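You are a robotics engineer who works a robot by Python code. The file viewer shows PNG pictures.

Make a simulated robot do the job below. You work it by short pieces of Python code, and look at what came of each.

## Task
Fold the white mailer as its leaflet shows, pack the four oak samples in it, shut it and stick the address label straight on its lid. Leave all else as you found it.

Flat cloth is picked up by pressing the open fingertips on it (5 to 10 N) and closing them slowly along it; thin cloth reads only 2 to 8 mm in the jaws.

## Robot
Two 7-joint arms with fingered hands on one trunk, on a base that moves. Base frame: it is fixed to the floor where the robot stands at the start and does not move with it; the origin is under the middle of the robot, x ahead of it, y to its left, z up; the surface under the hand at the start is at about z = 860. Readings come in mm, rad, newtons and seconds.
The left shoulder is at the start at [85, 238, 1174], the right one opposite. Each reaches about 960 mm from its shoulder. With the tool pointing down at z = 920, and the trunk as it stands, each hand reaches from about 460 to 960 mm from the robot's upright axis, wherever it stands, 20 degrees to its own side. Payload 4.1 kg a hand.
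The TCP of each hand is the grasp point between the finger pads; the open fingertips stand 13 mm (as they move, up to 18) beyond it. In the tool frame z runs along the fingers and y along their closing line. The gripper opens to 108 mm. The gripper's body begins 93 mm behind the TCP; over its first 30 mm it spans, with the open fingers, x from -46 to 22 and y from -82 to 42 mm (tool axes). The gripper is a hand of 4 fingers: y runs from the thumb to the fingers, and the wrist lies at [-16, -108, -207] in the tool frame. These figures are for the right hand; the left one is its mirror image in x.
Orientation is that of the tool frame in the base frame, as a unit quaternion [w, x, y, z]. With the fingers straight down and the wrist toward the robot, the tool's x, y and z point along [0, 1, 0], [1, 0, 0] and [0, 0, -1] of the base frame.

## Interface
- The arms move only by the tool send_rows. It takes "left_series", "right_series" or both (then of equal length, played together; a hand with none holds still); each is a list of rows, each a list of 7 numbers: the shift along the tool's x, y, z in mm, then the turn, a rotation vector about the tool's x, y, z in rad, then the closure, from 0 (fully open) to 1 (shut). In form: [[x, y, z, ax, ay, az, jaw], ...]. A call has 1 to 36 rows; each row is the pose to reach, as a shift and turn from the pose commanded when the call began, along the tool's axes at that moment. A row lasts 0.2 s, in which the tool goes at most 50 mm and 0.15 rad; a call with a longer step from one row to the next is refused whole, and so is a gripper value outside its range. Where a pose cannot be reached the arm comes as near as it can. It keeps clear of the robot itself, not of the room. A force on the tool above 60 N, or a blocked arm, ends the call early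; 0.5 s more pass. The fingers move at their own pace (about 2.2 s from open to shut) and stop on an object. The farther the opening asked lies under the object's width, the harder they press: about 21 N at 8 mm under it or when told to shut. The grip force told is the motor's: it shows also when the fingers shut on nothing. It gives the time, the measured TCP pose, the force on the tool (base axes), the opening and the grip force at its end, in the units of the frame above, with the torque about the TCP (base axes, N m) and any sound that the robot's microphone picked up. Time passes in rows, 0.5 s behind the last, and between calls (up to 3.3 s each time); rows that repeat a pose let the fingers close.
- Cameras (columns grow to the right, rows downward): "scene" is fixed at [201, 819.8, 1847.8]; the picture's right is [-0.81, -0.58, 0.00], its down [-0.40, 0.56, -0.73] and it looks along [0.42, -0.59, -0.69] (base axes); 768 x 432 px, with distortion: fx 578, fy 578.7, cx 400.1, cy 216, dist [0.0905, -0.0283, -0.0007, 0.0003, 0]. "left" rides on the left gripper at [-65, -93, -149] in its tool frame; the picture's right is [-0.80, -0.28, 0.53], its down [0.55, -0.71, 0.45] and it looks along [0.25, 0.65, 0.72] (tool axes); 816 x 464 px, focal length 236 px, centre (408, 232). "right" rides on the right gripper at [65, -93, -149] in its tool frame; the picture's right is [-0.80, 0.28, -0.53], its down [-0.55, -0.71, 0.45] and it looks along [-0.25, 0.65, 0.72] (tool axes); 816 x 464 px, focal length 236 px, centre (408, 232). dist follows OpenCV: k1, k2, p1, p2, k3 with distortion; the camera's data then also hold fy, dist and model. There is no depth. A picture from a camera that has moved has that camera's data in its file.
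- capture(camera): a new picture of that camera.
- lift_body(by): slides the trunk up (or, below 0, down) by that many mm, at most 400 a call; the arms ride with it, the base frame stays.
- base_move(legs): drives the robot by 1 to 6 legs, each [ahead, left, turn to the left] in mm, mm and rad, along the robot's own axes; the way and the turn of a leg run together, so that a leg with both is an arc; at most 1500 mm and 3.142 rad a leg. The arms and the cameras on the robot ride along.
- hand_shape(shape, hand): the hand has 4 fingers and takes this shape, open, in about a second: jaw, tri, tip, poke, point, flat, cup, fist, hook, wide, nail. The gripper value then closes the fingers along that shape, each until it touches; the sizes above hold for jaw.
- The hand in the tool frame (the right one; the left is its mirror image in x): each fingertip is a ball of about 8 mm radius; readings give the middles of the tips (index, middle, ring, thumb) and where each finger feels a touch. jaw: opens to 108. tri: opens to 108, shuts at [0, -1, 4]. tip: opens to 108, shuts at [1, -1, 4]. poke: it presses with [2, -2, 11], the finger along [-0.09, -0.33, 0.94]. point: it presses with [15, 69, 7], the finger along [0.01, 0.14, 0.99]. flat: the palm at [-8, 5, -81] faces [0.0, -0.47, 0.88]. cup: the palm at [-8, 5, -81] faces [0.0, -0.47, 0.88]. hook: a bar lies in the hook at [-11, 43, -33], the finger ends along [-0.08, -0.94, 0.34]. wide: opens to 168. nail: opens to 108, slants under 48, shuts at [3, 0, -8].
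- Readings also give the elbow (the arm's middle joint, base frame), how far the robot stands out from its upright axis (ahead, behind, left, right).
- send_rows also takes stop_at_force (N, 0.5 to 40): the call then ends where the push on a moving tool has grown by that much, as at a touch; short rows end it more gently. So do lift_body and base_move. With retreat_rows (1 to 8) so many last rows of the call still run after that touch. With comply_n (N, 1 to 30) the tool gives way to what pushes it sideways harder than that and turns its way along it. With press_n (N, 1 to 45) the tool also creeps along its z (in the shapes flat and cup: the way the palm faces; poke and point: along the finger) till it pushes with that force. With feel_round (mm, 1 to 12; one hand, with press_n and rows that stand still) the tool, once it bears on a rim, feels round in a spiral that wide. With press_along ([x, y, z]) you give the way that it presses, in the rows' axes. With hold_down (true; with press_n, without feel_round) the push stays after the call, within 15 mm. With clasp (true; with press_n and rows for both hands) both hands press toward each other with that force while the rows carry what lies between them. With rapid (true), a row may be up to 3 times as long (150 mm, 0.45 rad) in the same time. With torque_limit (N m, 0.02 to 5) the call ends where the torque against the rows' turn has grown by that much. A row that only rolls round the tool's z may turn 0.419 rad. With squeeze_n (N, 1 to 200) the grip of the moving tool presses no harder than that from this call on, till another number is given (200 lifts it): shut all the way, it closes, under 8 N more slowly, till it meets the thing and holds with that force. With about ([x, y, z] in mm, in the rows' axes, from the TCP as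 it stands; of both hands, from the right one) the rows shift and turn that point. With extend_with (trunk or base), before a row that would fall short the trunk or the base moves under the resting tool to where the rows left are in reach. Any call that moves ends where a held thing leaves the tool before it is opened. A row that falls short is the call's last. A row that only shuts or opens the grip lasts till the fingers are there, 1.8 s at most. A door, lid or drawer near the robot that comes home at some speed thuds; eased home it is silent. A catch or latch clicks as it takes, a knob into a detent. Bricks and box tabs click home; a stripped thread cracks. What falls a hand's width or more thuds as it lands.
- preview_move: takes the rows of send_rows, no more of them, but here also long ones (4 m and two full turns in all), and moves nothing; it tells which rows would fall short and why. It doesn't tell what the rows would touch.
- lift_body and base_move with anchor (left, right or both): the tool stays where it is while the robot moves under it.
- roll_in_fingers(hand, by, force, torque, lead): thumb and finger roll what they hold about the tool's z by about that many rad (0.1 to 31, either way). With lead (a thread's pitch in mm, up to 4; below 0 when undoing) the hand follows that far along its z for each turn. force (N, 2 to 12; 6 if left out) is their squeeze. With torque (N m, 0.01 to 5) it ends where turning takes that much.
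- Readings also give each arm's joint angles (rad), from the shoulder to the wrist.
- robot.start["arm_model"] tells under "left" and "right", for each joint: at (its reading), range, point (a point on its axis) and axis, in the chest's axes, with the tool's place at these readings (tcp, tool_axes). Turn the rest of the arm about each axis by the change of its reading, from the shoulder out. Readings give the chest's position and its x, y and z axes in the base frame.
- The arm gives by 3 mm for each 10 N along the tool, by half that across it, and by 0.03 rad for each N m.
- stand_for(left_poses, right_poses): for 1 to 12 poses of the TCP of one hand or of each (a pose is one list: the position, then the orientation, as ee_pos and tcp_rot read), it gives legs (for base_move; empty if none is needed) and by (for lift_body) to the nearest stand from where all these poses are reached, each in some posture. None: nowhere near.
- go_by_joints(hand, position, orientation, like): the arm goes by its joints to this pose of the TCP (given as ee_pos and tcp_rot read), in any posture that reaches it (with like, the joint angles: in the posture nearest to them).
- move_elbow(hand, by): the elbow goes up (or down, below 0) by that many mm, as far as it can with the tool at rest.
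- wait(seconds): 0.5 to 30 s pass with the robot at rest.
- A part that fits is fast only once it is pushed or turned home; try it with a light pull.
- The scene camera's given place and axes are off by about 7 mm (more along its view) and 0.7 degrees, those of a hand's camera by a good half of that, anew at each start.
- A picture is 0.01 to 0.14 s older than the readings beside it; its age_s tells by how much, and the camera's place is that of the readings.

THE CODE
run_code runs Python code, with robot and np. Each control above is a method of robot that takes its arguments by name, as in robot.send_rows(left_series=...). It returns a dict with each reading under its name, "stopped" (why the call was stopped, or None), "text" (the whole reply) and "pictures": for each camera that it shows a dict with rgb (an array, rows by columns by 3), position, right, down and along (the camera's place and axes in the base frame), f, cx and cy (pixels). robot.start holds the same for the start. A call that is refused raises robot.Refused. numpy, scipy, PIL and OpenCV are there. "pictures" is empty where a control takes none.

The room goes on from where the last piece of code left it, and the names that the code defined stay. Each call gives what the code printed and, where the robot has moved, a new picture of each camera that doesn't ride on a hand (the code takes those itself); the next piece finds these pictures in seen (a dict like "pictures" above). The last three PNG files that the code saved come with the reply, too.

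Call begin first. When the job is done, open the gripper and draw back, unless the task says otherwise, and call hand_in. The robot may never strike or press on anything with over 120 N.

Request:
begin()

```text
The code runs in /workdir/runs/start0.
clock: 0.0
left_ee_pos: [548.5, 323.9, 1090.5]
left_tcp_rot: [-0.001, 0.706, 0.708, 0.0]
left_force: [-0.7, -0.3, -0.5]
left_moment: [0.03, -0.03, 0.0]
left_width: 107.4
left_grip_force: 0.0
left_shape: jaw
left_fingertips: [[-9.7, 60.7, 3.8], [10.0, 61.6, 3.5], [28.5, 62.2, -0.4], [7.0, -61.0, 1.9]]
left_joint angles: [0.747, 1.283, -0.286, 2.381, 1.183, -1.686, 1.056]
left_elbow: [255.9, 581.4, 1134.7]
right_ee_pos: [540.0, -158.6, 1087.2]
right_tcp_rot: [0.001, 0.707, 0.707, 0.0]
right_force: [-0.2, 0.4, -0.4]
right_moment: [-0.01, 0.0, -0.03]
right_width: 107.8
right_grip_force: 0.0
right_shape: jaw
right_fingertips: [[8.7, 61.5, 3.9], [-9.9, 62.2, 3.0], [-28.1, 62.1, 0.7], [-6.8, -61.1, 1.9]]
right_joint angles: [1.326, 1.089, -0.766, 2.1, -1.939, 1.703, -1.958]
right_elbow: [370.7, -493.2, 1215.6]
trunk travel left (down, up): [-675.0, 265.0]
robot x, y, heading: [4.3, 2.5, -0.003]
stands out: [630.0, 289.0, 657.0, 569.0]
chest position: [4.8, 0.3, 1167.8]
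chest axes: [[1.0, 0.0, -0.0037], [0.0, 1.0, -0.0005], [0.0037, 0.0005, 1.0]]
at 0 s; pictures: scene
```

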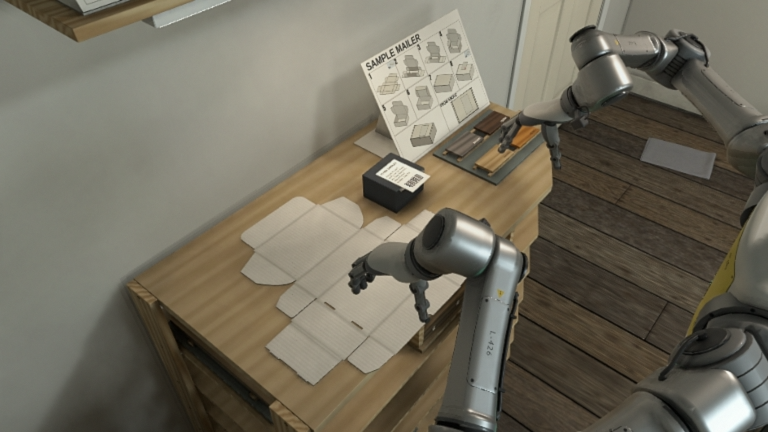

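```python
from PIL import Image
import numpy as np, json
print(robot.start.keys())
for c in ['left','right','scene']:
    r=robot.capture(camera=c)
    p=r['pictures'][c]
    print(c,{k:v for k,v in p.items() if k!='rgb'})
    im=Image.fromarray(p['rgb']); im=im.resize((im.width*2,im.height*2),Image.LANCZOS); im.save(f'{c}.png')
print(json.dumps(robot.start['arm_model'],default=str))
```

```text
dict_keys(['stopped', 'text', 'clock', 'left_ee_pos', 'left_tcp_rot', 'left_force', 'left_moment', 'left_width', 'left_grip_force', 'left_shape', 'left_fingertips', 'left_joint angles', 'left_elbow', 'right_ee_pos', 'right_tcp_rot', 'right_force', 'right_moment', 'right_width', 'right_grip_force', 'right_shape', 'right_fingertips', 'right_joint angles', 'right_elbow', 'trunk travel left (down, up)', 'robot x, y, heading', 'stands out', 'chest position', 'chest axes', 'pictures', 'arm_model'])
left {'position': array([ 453.5,  258. , 1240.6]), 'right': array([-0.2831, -0.7984, -0.5315]), 'down': array([-0.7063,  0.5484, -0.4477]), 'along': array([ 0.6489,  0.2486, -0.7191]), 'f': 235.5, 'cx': 408.0, 'cy': 232.0, 'age_s': 0.014}
right {'position': array([ 446.7,  -91.7, 1234.8]), 'right': array([ 0.2862, -0.7972,  0.5315]), 'down': array([-0.706 , -0.5505, -0.4454]), 'along': array([ 0.6478, -0.2478, -0.7205]), 'f': 235.5, 'cx': 408.0, 'cy': 232.0, 'age_s': 0.041}
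scene {'position': array([ 201. ,  819.8, 1847.8]), 'right': array([-0.8141, -0.5807,  0.    ]), 'down': array([-0.3983,  0.5584, -0.7277]), 'along': array([ 0.4226, -0.5924, -0.6859]), 'f': 578.0, 'cx': 400.1, 'cy': 216.0, 'fy': 578.7, 'dist': array([ 0.0905, -0.0283, -0.0007,  0.0003,  0.    ]), 'model': 'radial', 'age_s': 0.07}
{"left": {"at": [0.74648, 1.28334, -0.28588, 2.38133, 1.18351, -1.68529, 1.05523], "range": [[-1.15192, 2.96706], [-0.40143, 2.56563], [-2.56563, 2.56563], [0.03491, 2.51327], [-2.86234, 2.86234], [-2.00713, 2.00713], [-3.00197, 3.00197]], "point": [[65.7, 165.0, 0.6], [80.4, 236.9, 6.3], [123.7, 342.1, -9.9], [251.9, 578.3, -34.6], [313.7, 500.2, 12.8], [430.8, 338.5, 134.2], [464.2, 338.5, 90.5]], "axis": [[0.0011, -0.9552, -0.296], [0.7317, -0.201, 0.6513], [-0.3768, -0.9155, 0.1408], [0.3385, -0.2776, -0.8991], [-0.3212, 0.864, -0.3877], [-0.6911, -0.4937, -0.5278], [-0.6065, -0.001, 0.7951]], "slides": [false, false, false, false, false, false, false], "tcp": [540.3, 322.5, -72.1], "tool_axes": [[-0.0013, 1.0, 0.0002], [1.0, 0.0013, 0.0059], [0.0059, 0.0003, -1.0]]}, "right": {"at": [1.3268, 1.08978, -0.76568, 2.09876, -1.93976, 1.70274, -1.95808], "range": [[-1.15192, 2.96706], [-0.40143, 2.56563], [-2.56563, 2.56563], [0.03491, 2.51327], [-2.86234, 2.86234], [-2.00713, 2.00713], [-3.00197, 3.00197]], "point": [[65.7, -166.3, 0.5], [86.7, -235.0, 16.3], [165.2, -318.7, 21.9], [368.7, -493.9, 48.3], [420.6, -406.7, 91.3], [421.5, -176.0, 129.2], [454.9, -176.0, 85.5]], "axis": [[-0.0011, -0.9555, 0.295], [-0.2381, -0.2863, -0.9281], [0.683, -0.7287, 0.0496], [-0.3328, -0.2501, 0.9092], [0.2175, 0.9178, 0.3321], [-0.7358, 0.3777, -0.562], [0.6071, 0.0002, -0.7947]], "slides": [false, false, false, false, false, false, false], "tcp": [531.1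, -159.8, -77.1], "tool_axes": [[-0.0001, 1.0, 0.0002], [1.0, 0.0001, 0.0066], [0.0066, 0.0002, -1.0]]}}
at 0 s; pictures: left.png, right.png, scene.png
```

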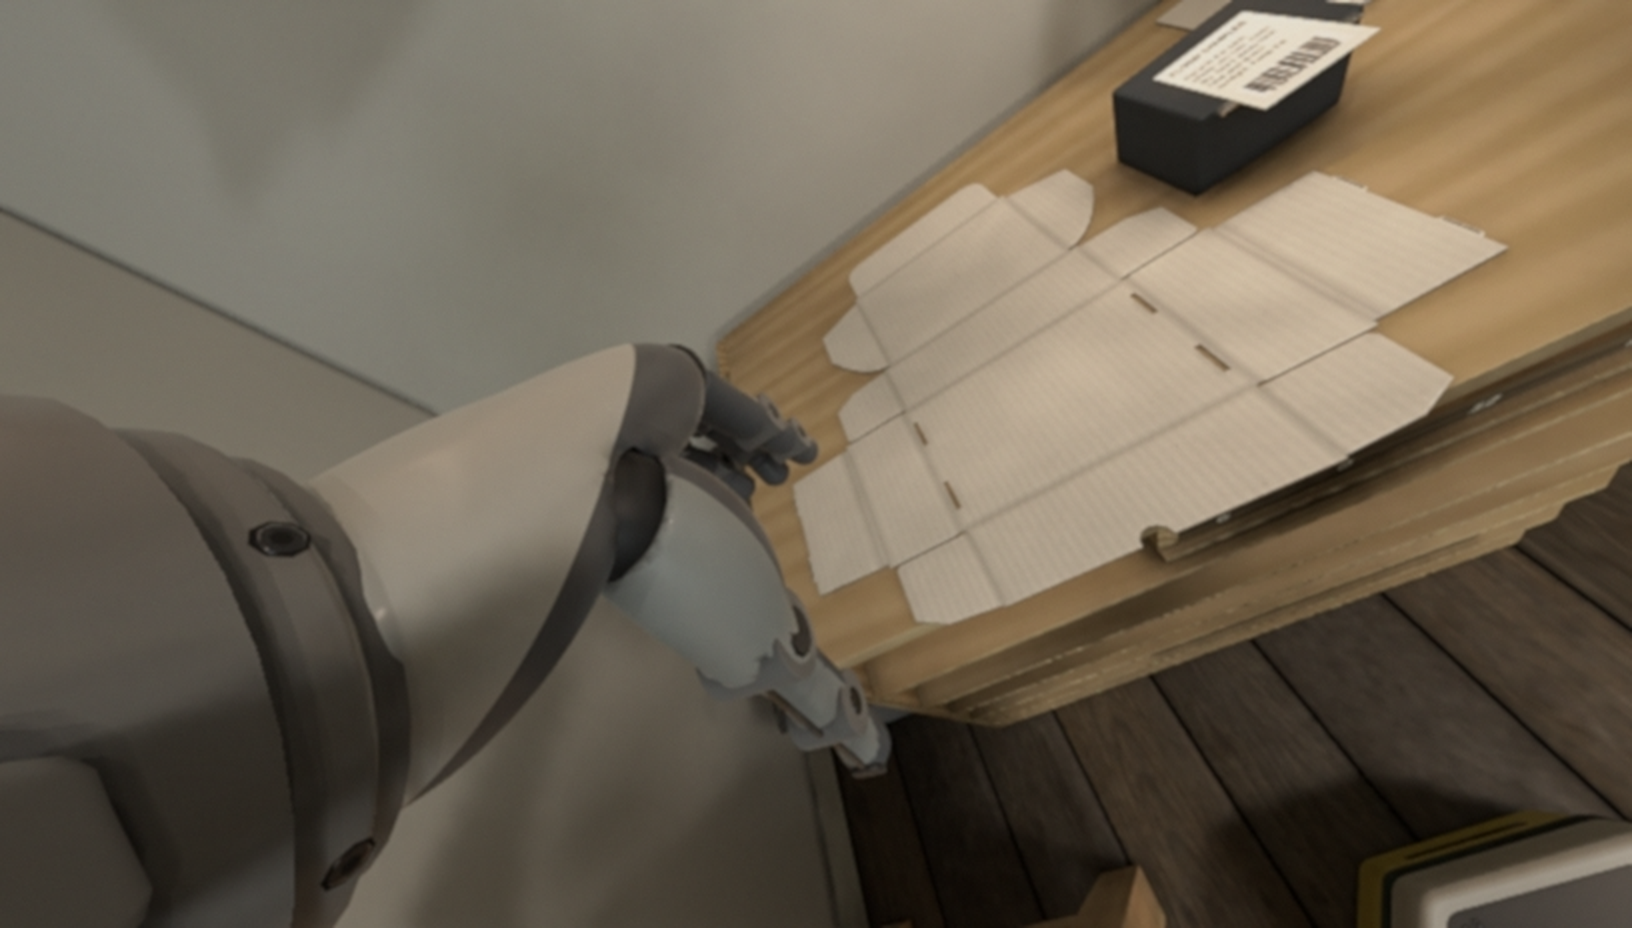

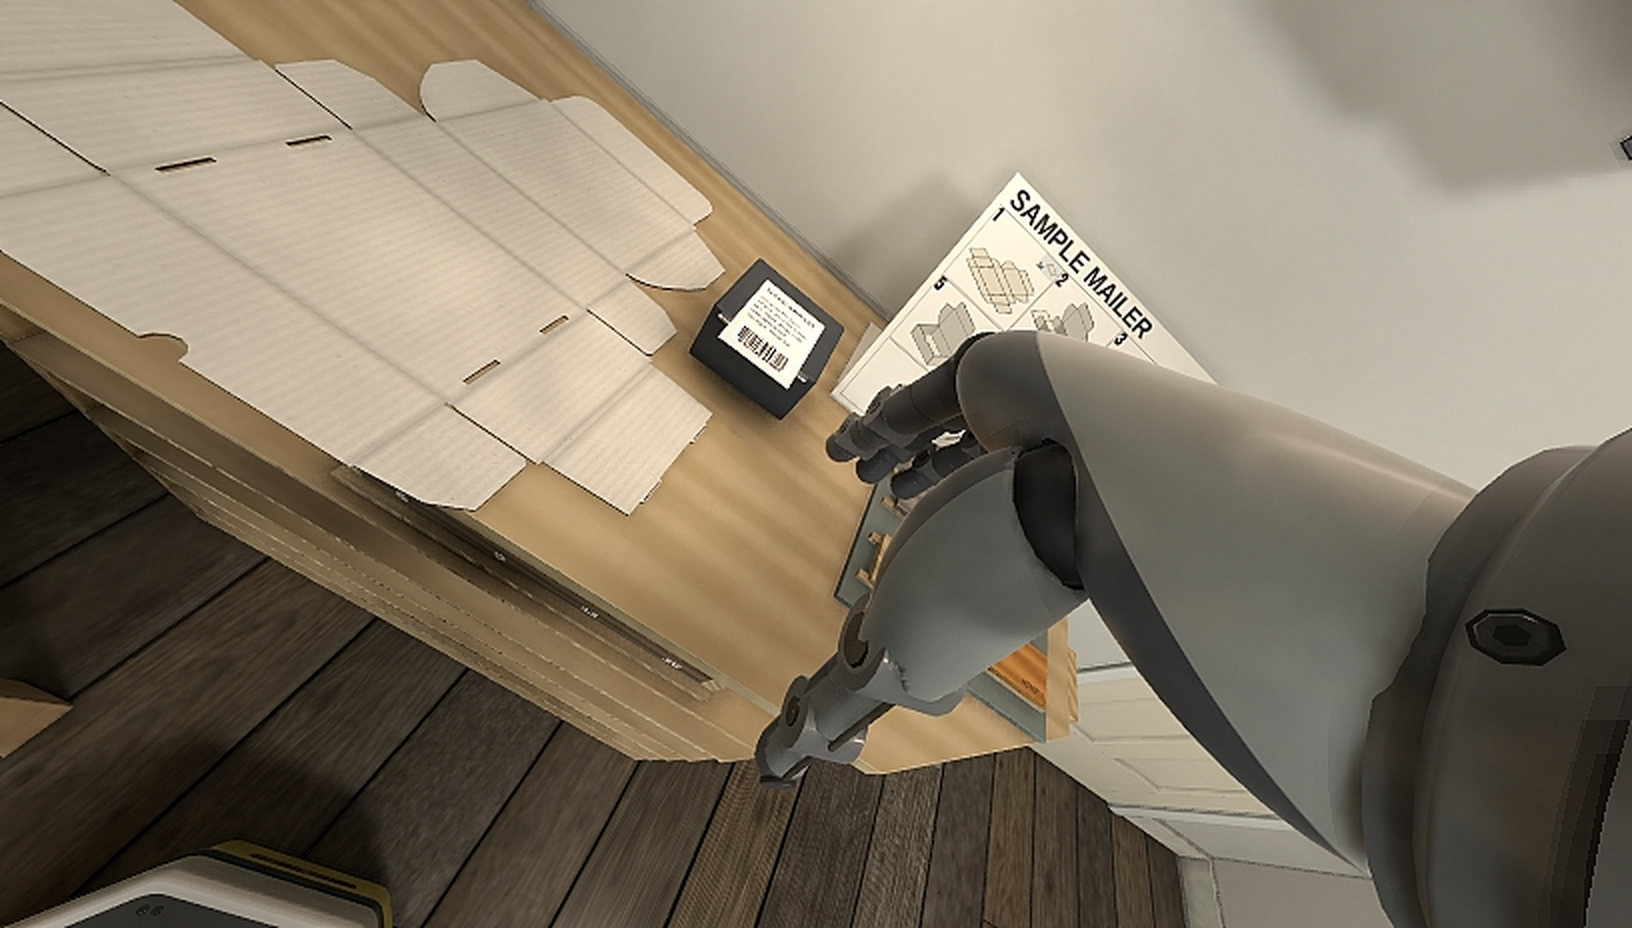

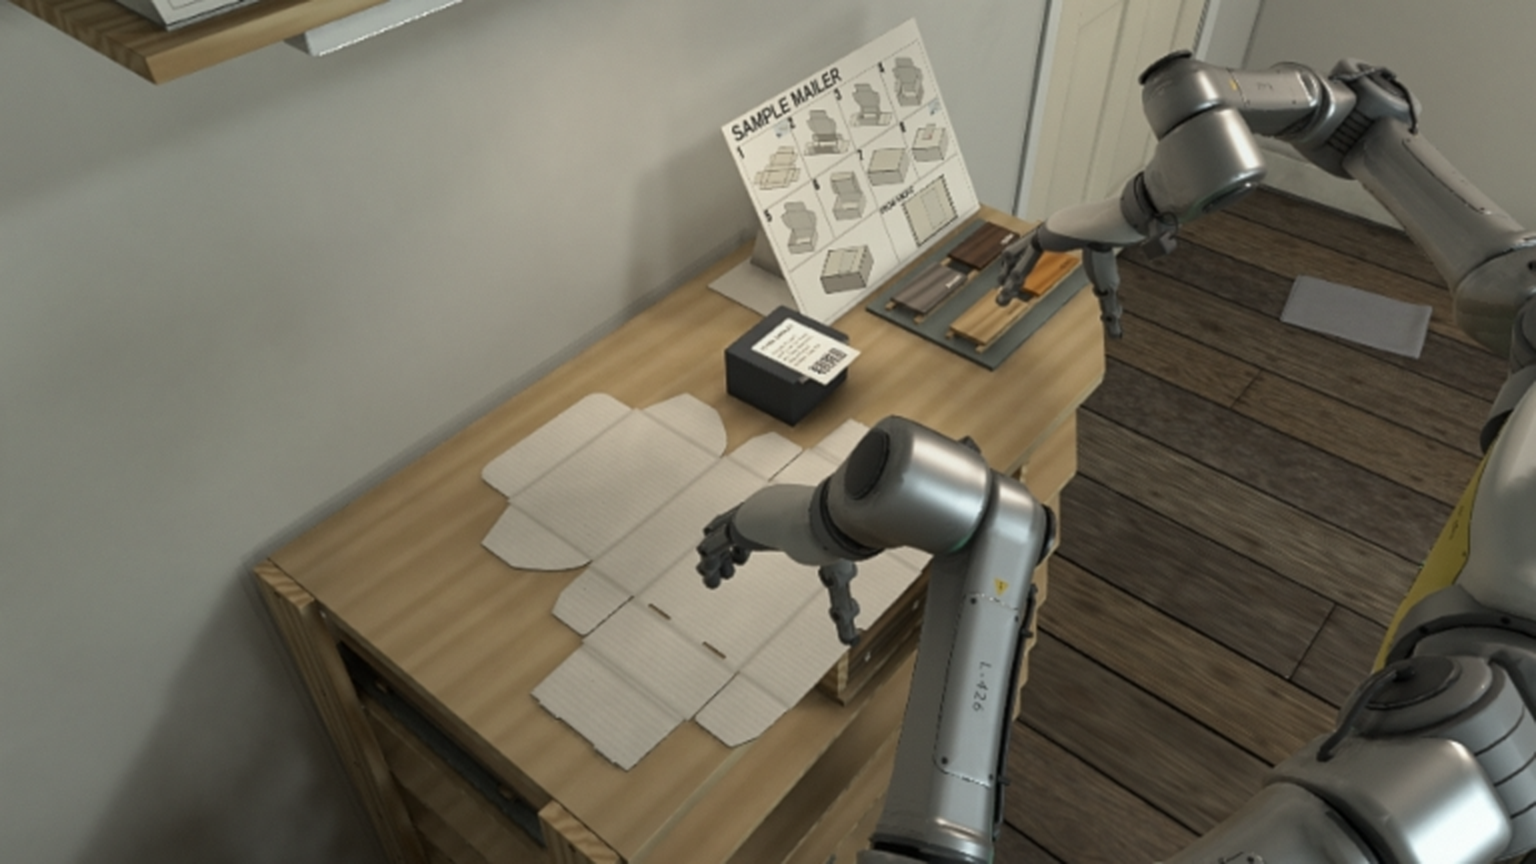

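```python
import cv2
open('lib.py','w').write('''
import numpy as np, cv2
from PIL import Image
from scipy.spatial.transform import Rotation as Rot
def q2R(q): return Rot.from_quat([q[1],q[2],q[3],q[0]]).as_matrix()
def R2q(R):
    q=Rot.from_matrix(R).as_quat(); return [q[3],q[0],q[1],q[2]]
def unit(v):
    v=np.array(v,float); return v/np.linalg.norm(v)
def rotv(v): return Rot.from_rotvec(np.array(v,float)).as_matrix()
def Rx(d): return rotv([np.radians(d),0,0])
def Ry(d): return rotv([0,np.radians(d),0])
def Rz(d): return rotv([0,0,np.radians(d)])
RD=np.array([[0,1,0],[1,0,0],[0,0,-1.]]).T
def proj(p,X):
    X=np.atleast_2d(np.array(X,float))-p['position']
    z=X@p['along']; x=X@p['right']/z; y=X@p['down']/z
    if 'dist' in p:
        k1,k2,p1,p2,k3=p['dist']; r2=x*x+y*y; c=1+k1*r2+k2*r2**2+k3*r2**3
        x,y=x*c+2*p1*x*y+p2*(r2+2*x*x), y*c+p1*(r2+2*y*y)+2*p2*x*y
    u=p['f']*x+p['cx']; v=p.get('fy',p['f'])*y+p['cy']
    u=np.where(z>1,u,-1e4)
    return np.stack([u,v],-1)
def ray(p,u,v):
    if 'dist' in p:
        K=np.array([[p['f'],0,p['cx']],[0,p['fy'],p['cy']],[0,0,1]])
        x,y=cv2.undistortPoints(np.array([[[u,v]]],float),K,np.array(p['dist']))[0,0]
    else: x=(u-p['cx'])/p['f']; y=(v-p['cy'])/p['f']
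    return unit(p['along']+x*p['right']+y*p['down'])
def onz(p,u,v,z):
    d=ray(p,u,v); return p['position']+d*(z-p['position'][2])/d[2]
def onplane(p,u,v,o,n):
    d=ray(p,u,v); n=np.array(n,float); return p['position']+d*((np.array(o)-p['position'])@n)/(d@n)
def tri(obs):
    A=np.zeros((3,3)); b=np.zeros(3)
    for p,u,v in obs:
        d=ray(p,u,v); M=np.eye(3)-np.outer(d,d); A+=M; b+=M@p['position']
    X=np.linalg.solve(A,b)
    return X,[round(float(np.linalg.norm(np.cross(X-p['position'],ray(p,u,v)))),1) for p,u,v in obs]
def ortho(p,z,x0,x1,y0,y1,s=2,grid=50):
    W=int((y1-y0)*s);H=int((x1-x0)*s)
    yy,xx=np.meshgrid(y1-np.arange(W)/s,x1-np.arange(H)/s)
    uv=proj(p,np.stack([xx.ravel(),yy.ravel(),np.full(xx.size,z)],-1)).astype(np.float32)
    im=cv2.remap(p['rgb'],uv[:,0].reshape(H,W),uv[:,1].reshape(H,W),cv2.INTER_CUBIC)
    if grid:
        for x in np.arange(np.ceil(x0/grid)*grid,x1,grid):
            r=int((x1-x)*s); cv2.putText(im,str(int(x)),(0,r),0,0.45,(255,0,0),1)
            for y in np.arange(np.ceil(y0/grid)*grid,y1,grid):
                c=int((y1-y)*s); cv2.drawMarker(im,(c,r),(255,0,0),cv2.MARKER_CROSS,7,1)
        for y in np.arange(np.ceil(y0/grid)*grid,y1,grid):
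            c=int((y1-y)*s); cv2.putText(im,str(int(y)),(c,12),0,0.45,(255,0,0),1)
    return im
def save(im,n,s=1):
    im=Image.fromarray(im)
    if s!=1: im=im.resize((int(im.width*s),int(im.height*s)),Image.LANCZOS)
    im.save(n+'.png')
''')
exec(open('lib.py').read())
P0={c:robot.capture(camera=c)['pictures'][c] for c in ['left','right','scene']}
for c in P0: save(ortho(P0[c],860,400,1100,-600,600,1.3),'o'+c)
print(tri([(P0['scene'],722/2,127/2),(P0['right'],1018/2,172/2)]))
print(tri([(P0['scene'],808/2,322/2),(P0['right'],832/2,396/2)]))
```

```text
(array([1059.07694944, -214.87450367, 1120.98240908]), [4.9, 4.9])
(array([ 923.22628047, -216.71950839,  849.70493619]), [12.5, 12.5])
at 0 s; pictures: oleft.png, oright.png, oscene.png
```

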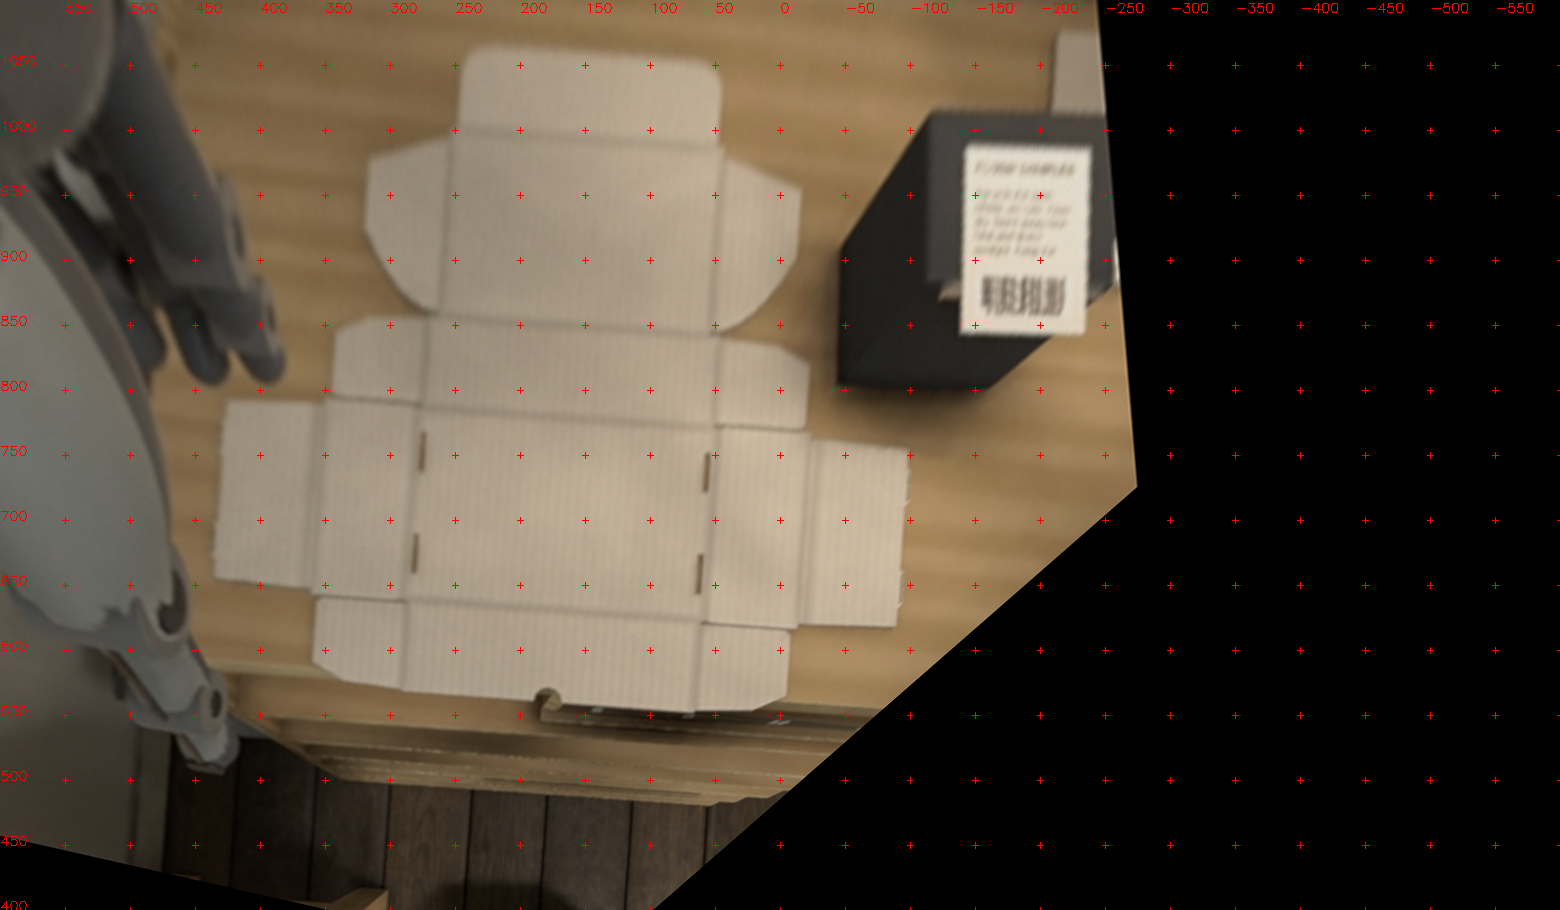

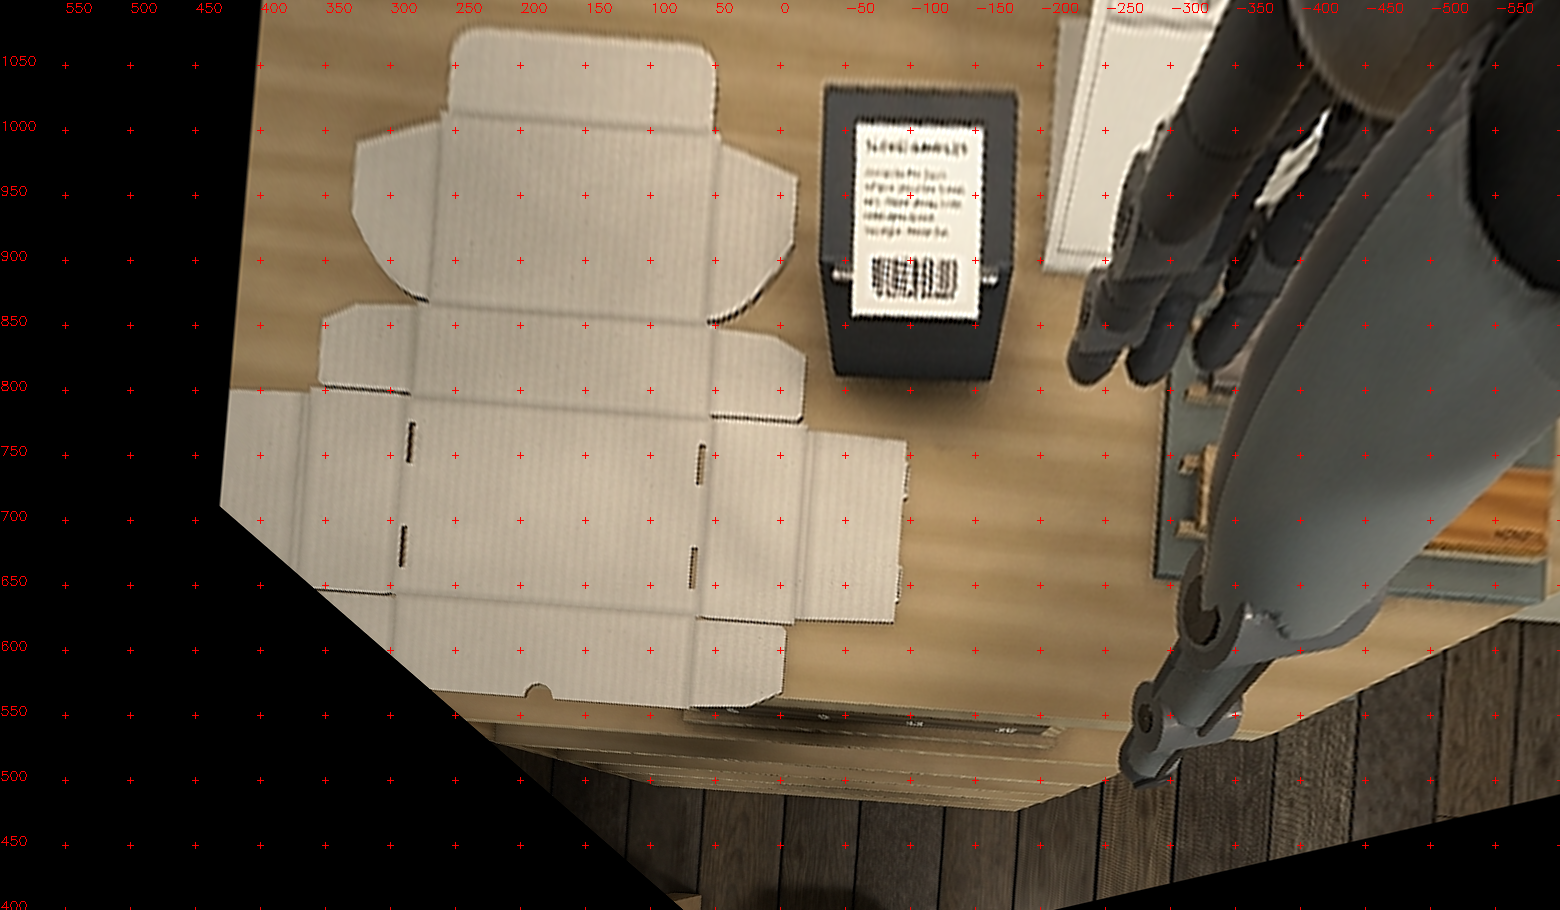

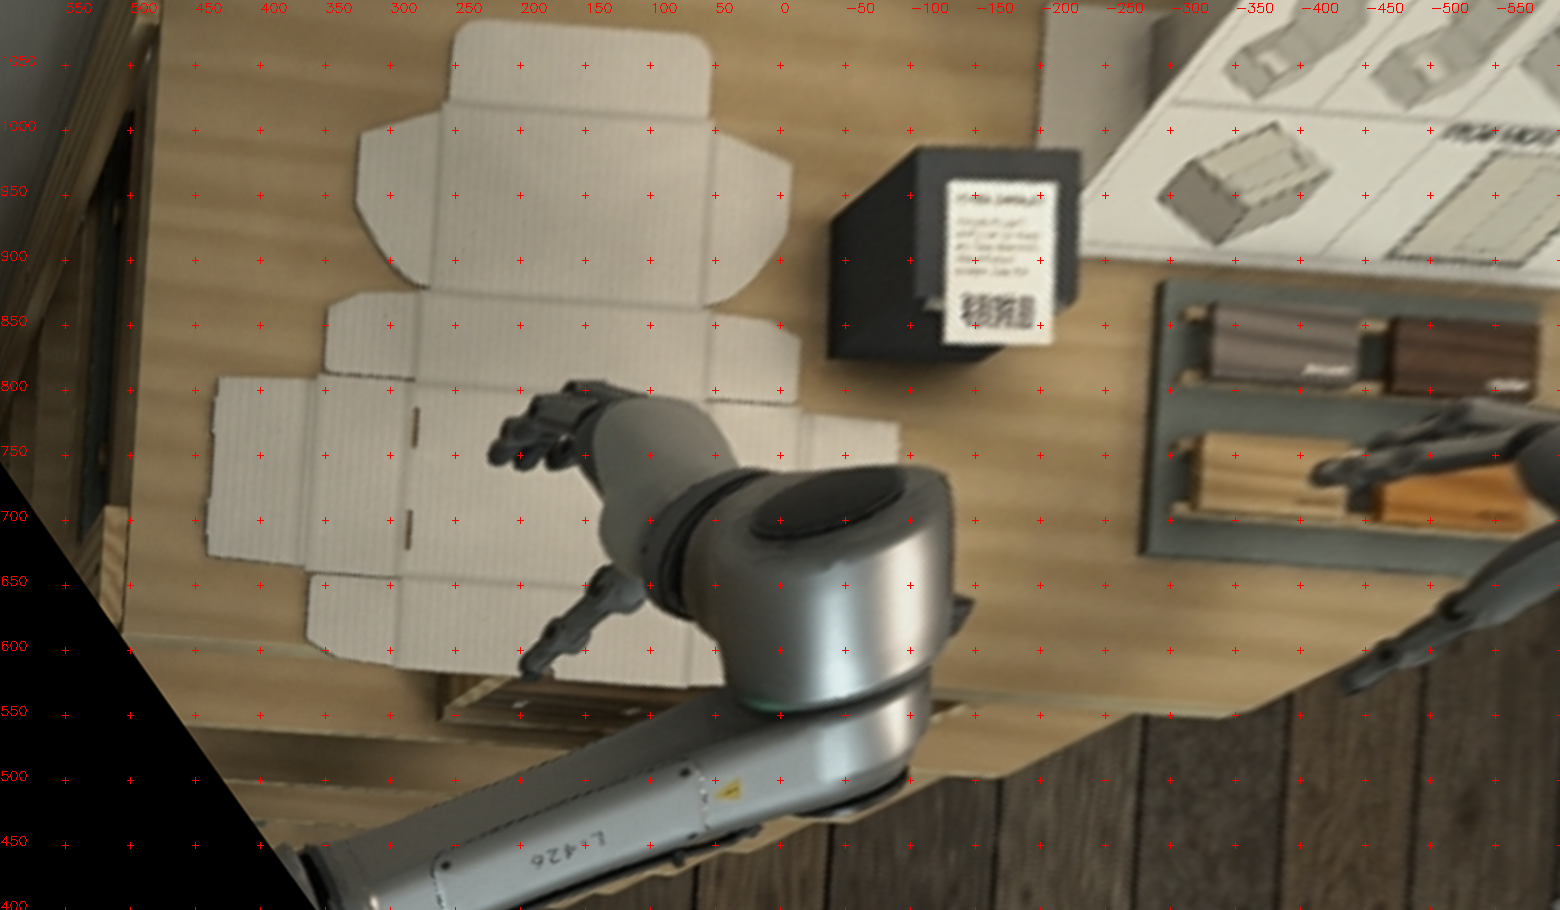

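```python
open('lib2.py','w').write('''
S={}
JAW={'left':0.0,'right':0.0}
CMD={}
def upd(r):
    for k,v in r.items():
        if k not in('pictures',): S[k]=v
    return r
def pose(h): return np.array(S[h+'_ee_pos'],float), q2R(S[h+'_tcp_rot'])
def sync(h=None):
    for k in ([h] if h else ['left','right']): CMD[k]=pose(k)
def brief(hs=('left','right')):
    for h in hs:
        p,R=pose(h)
        print(h,'p',np.round(p,1),'F',S[h+'_force'],'M',S[h+'_moment'],'w',S[h+'_width'],'g',S[h+'_grip_force'],'cmd-err',np.round(CMD[h][0]-p,1), round(float(np.linalg.norm(Rot.from_matrix(CMD[h][1].T@R).as_rotvec())),3))
    ex=[l for l in S['text'].split('\\n') if not any(l.startswith(k) for k in ('clock','left_','right_','trunk travel','robot x','stands out','chest ')) or 'touch' in l]
    if ex: print('  |',' / '.join(ex))
def torows(h,wps):
    p0,R0=CMD[h]
    return [list(map(float,np.r_[R0.T@(p-p0),Rot.from_matrix(R0.T@R).as_rotvec(),j])) for p,R,j in wps]
def fill(h,wps):
    out=[];p,R=CMD[h];j=JAW[h]
    for w in wps:
        if w is not None:
            w=list(w)+[None]*(3-len(w))
            if w[0] is not None: p=np.array(w[0],float)
            if w[1] is not None: R=np.array(w[1],float)
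            if w[2] is not None: j=float(w[2])
        out.append((p,R,j))
    return out
def dense(W,step=35,ang=0.11):
    hs=list(W); n=len(W[hs[0]]); cur={h:(CMD[h][0],CMD[h][1],JAW[h]) for h in hs}; out={h:[] for h in hs}
    for i in range(n):
        k=1
        for h in hs:
            a,b=cur[h],W[h][i]
            k=max(k,int(np.ceil(np.linalg.norm(b[0]-a[0])/step)),int(np.ceil(np.linalg.norm(Rot.from_matrix(a[1].T@b[1]).as_rotvec())/ang)))
        for h in hs:
            a,b=cur[h],W[h][i]; rv=Rot.from_matrix(a[1].T@b[1]).as_rotvec()
            for m in range(1,k+1):
                t=m/k; out[h].append((a[0]+(b[0]-a[0])*t,a[1]@rotv(rv*t),a[2]+(b[2]-a[2])*t))
            cur[h]=b
    return out
def mv(left=None,right=None,step=35,ang=0.11,quiet=False,hold=0,**kw):
    W={}
    if left is not None: W['left']=fill('left',list(left)+[None]*hold)
    if right is not None: W['right']=fill('right',list(right)+[None]*hold)
    D=dense(W,step,ang); hs=list(D); n=len(D[hs[0]]); i=0
    while i<n:
        k=min(36,n-i)
        while k>1 and any(np.linalg.norm(Rot.from_matrix(CMD[h][1].T@w[1]).as_rotvec())>2.0 for h in hs for w in D[h][i:i+k]): k-=1
        args={h+'_series':torows(h,D[h][i:i+k]) for h in hs}
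        r=upd(robot.send_rows(**args,**kw))
        bad=r['stopped'] is not None
        for h in hs:
            w=D[h][i+k-1]; JAW[h]=w[2]
            if bad or 'press_n' in kw or 'comply_n' in kw: sync(h)
            else:
                CMD[h]=(w[0],w[1])
                if np.linalg.norm(pose(h)[0]-w[0])>12: print('!! far from cmd',h,np.round(w[0]-pose(h)[0],1)); bad=True; sync(h)
        i+=k
        if bad:
            if not quiet: print('STOP',r['stopped'],'chunk end',i,'of',n)
            break
    if not quiet: brief(hs)
    return r
def prev(left=None,right=None,step=80,ang=0.3):
    W={}
    if left is not None: W['left']=fill('left',left)
    if right is not None: W['right']=fill('right',right)
    D=dense(W,step,ang)
    r=robot.preview_move(**{h+'_series':torows(h,D[h]) for h in D}); print(r['text']); return r
def cap(c,n=None,s=2,crop=None):
    p=robot.capture(camera=c)['pictures'][c]
    im=p['rgb']
    if crop: im=im[crop[1]:crop[3],crop[0]:crop[2]]
    if s: save(np.ascontiguousarray(im),n or c,s)
    return p
def shape(h,s):
    r=upd(robot.hand_shape(shape=s,hand=h)); JAW[h]=0.0; print(h,s,S[h+'_fingertips'],r['stopped']); return r
''')
exec(open('lib2.py').read())
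upd(robot.start); sync()
R1=Rz(0)@Ry(-20)@RD
print(R1)
prev(right=[([800,-400,1050],R1)])
```

```text
[[ 0.          0.93969262  0.34202014]
 [ 1.          0.          0.        ]
 [ 0.          0.34202014 -0.93969262]]
every row is in reach
right fingertips at the last pose, as now bent (base frame): [[857.0, -391.0, 1067.0], [858.0, -410.0, 1067.0], [856.0, -428.0, 1071.0], [741.0, -407.0, 1027.0]]
at 0 s; pictures: scene
```

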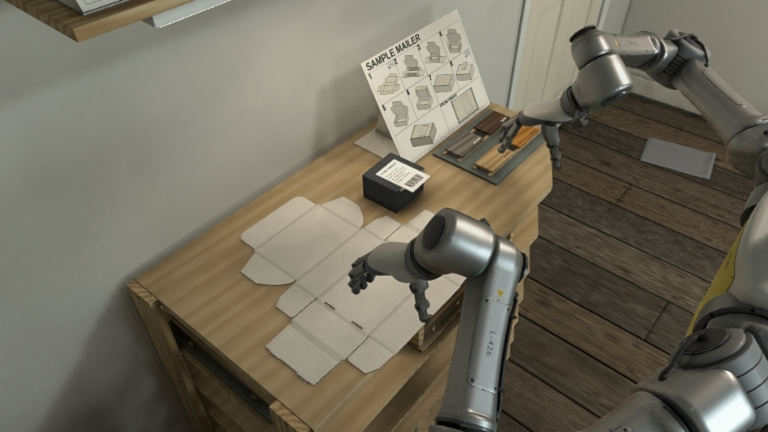

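```python
R1=Rz(-15)@Ry(-25)@RD
prev(right=[([810,-500,1010],R1)])
mv(right=[([700,-400,1080],R1),([810,-500,1010],R1)])
p=cap('right')
```

```text
every row is in reach
right fingertips at the last pose, as now bent (base frame): [[865.0, -507.0, 1032.0], [861.0, -525.0, 1032.0], [855.0, -542.0, 1036.0], [753.0, -493.0, 982.0]]
right p [ 808.3 -500.3 1009.8] F [0.1, 0.7, -0.2] M [0.0, -0.01, -0.05] w 107.8 g 0.0 cmd-err [1.7 0.3 0.2] 0.006
  | right joints allow a turn about the tool's z of: [2.094, -0.175]
at 4 s; pictures: scene, right.png
```

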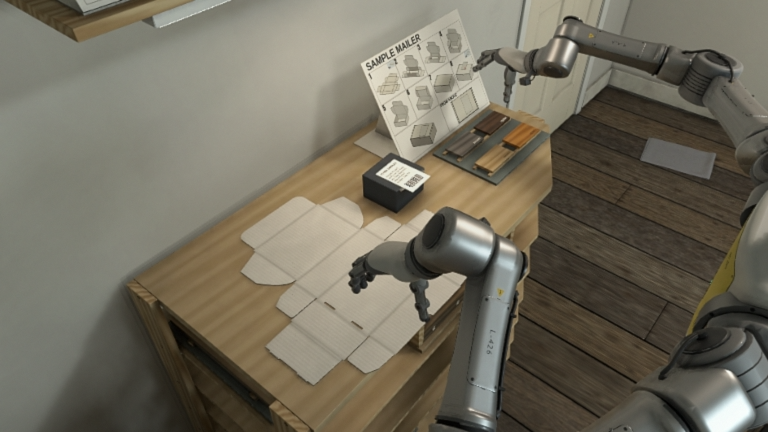

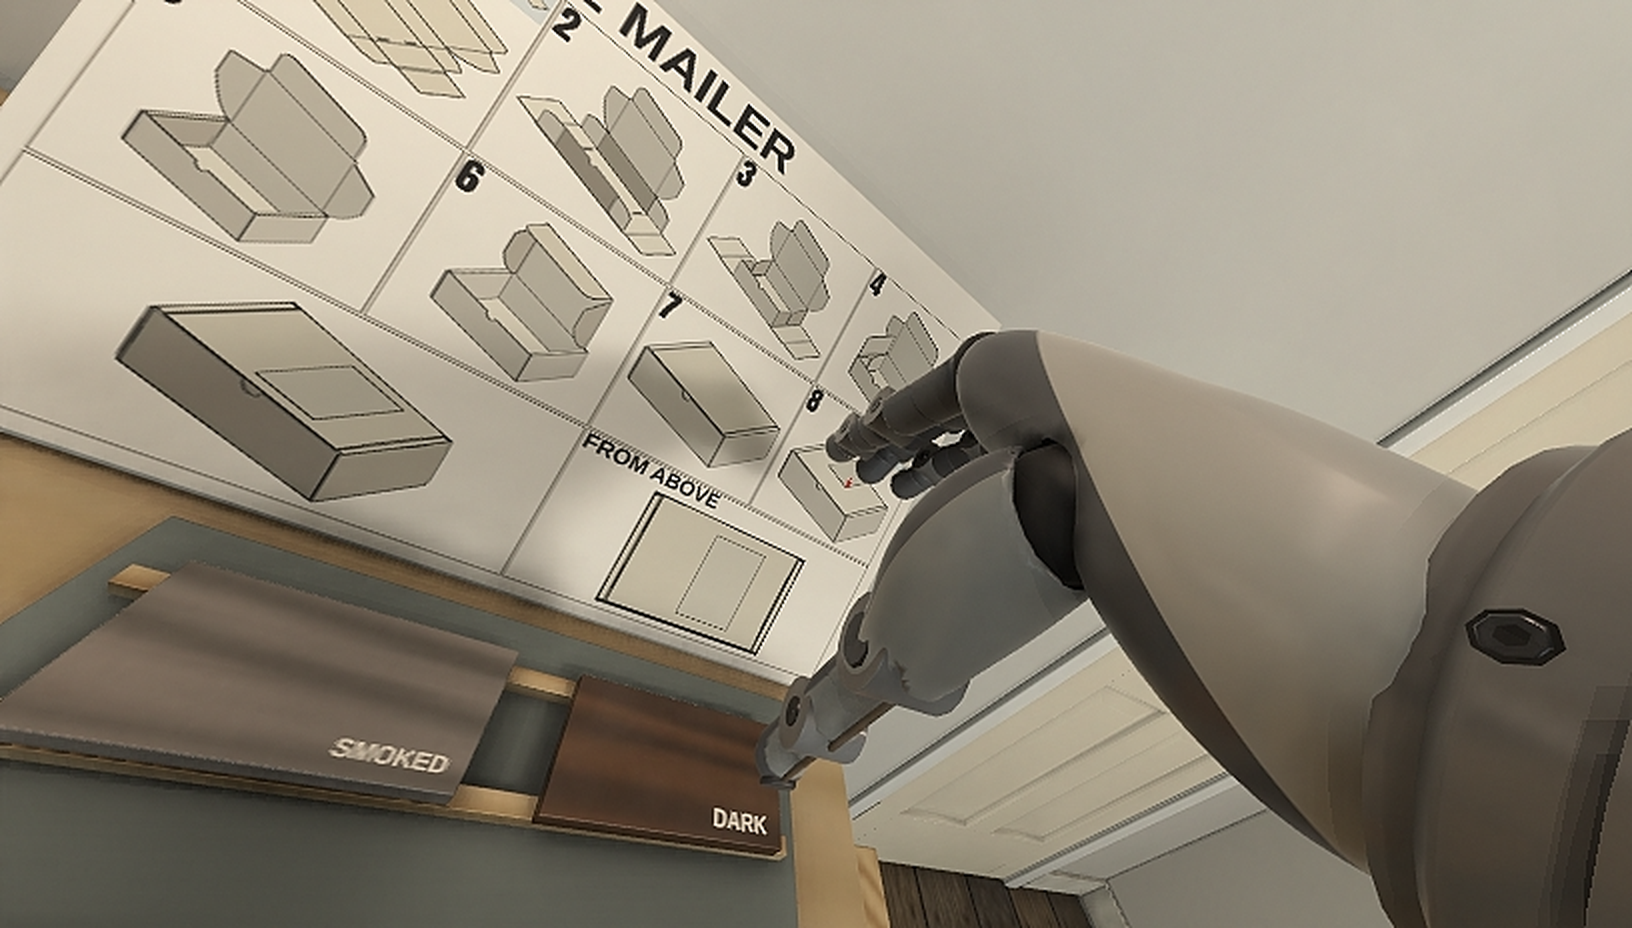

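```python
def rect(p,o,eu,ev,W,H,s=3):
    uu,vv=np.meshgrid(np.arange(int(W*s))/s,np.arange(int(H*s))/s)
    X=np.array(o)+uu[...,None]*np.array(eu)+vv[...,None]*np.array(ev)
    uv=proj(p,X.reshape(-1,3)).astype(np.float32)
    return cv2.remap(p['rgb'],uv[:,0].reshape(uu.shape),uv[:,1].reshape(uu.shape),cv2.INTER_CUBIC)
pa=p
eu=Rz(-3)@np.array([0,-1,0]); ev=Rz(-3)@unit([-0.5,0,-0.866])
save(rect(pa,[1065,-200,1140],eu,ev,440,340,3.3),'a')
mv(right=[([860,-470,1100],R1)])
pb=cap('right',s=0); save(rect(pb,[1065,-200,1140],eu,ev,440,340,3.3),'b')
mv(right=[([840,-620,1090],R1)])
pc=cap('right',s=0); save(rect(pc,[1065,-200,1140],eu,ev,440,340,3.3),'c')
```

```text
right p [ 856.7 -471.3 1099.3] F [-0.5, -0.3, 0.0] M [0.01, 0.01, 0.02] w 107.8 g 0.1 cmd-err [3.3 1.3 0.7] 0.006
  | right joints allow a turn about the tool's z of: [1.571, -0.175]
!! far from cmd right [ -1.2 -18.7  -0.7]
STOP None chunk end 5 of 5
right p [ 841.2 -601.3 1090.7] F [-0.4, -0.1, 0.0] M [0.02, 0.0, -0.06] w 107.8 g 0.1 cmd-err [0. 0. 0.] 0.0
  | right hand out of reach, approached as far as the arm can: row 5 (row 5: joint 7 at its end (1 is at the shoulder); short by 20.0 mm and 0.0 rad) / right joints allow a turn about the tool's z of: [0.0, 0.0]
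at 8 s; pictures: scene, a.png, b.png, c.png
```

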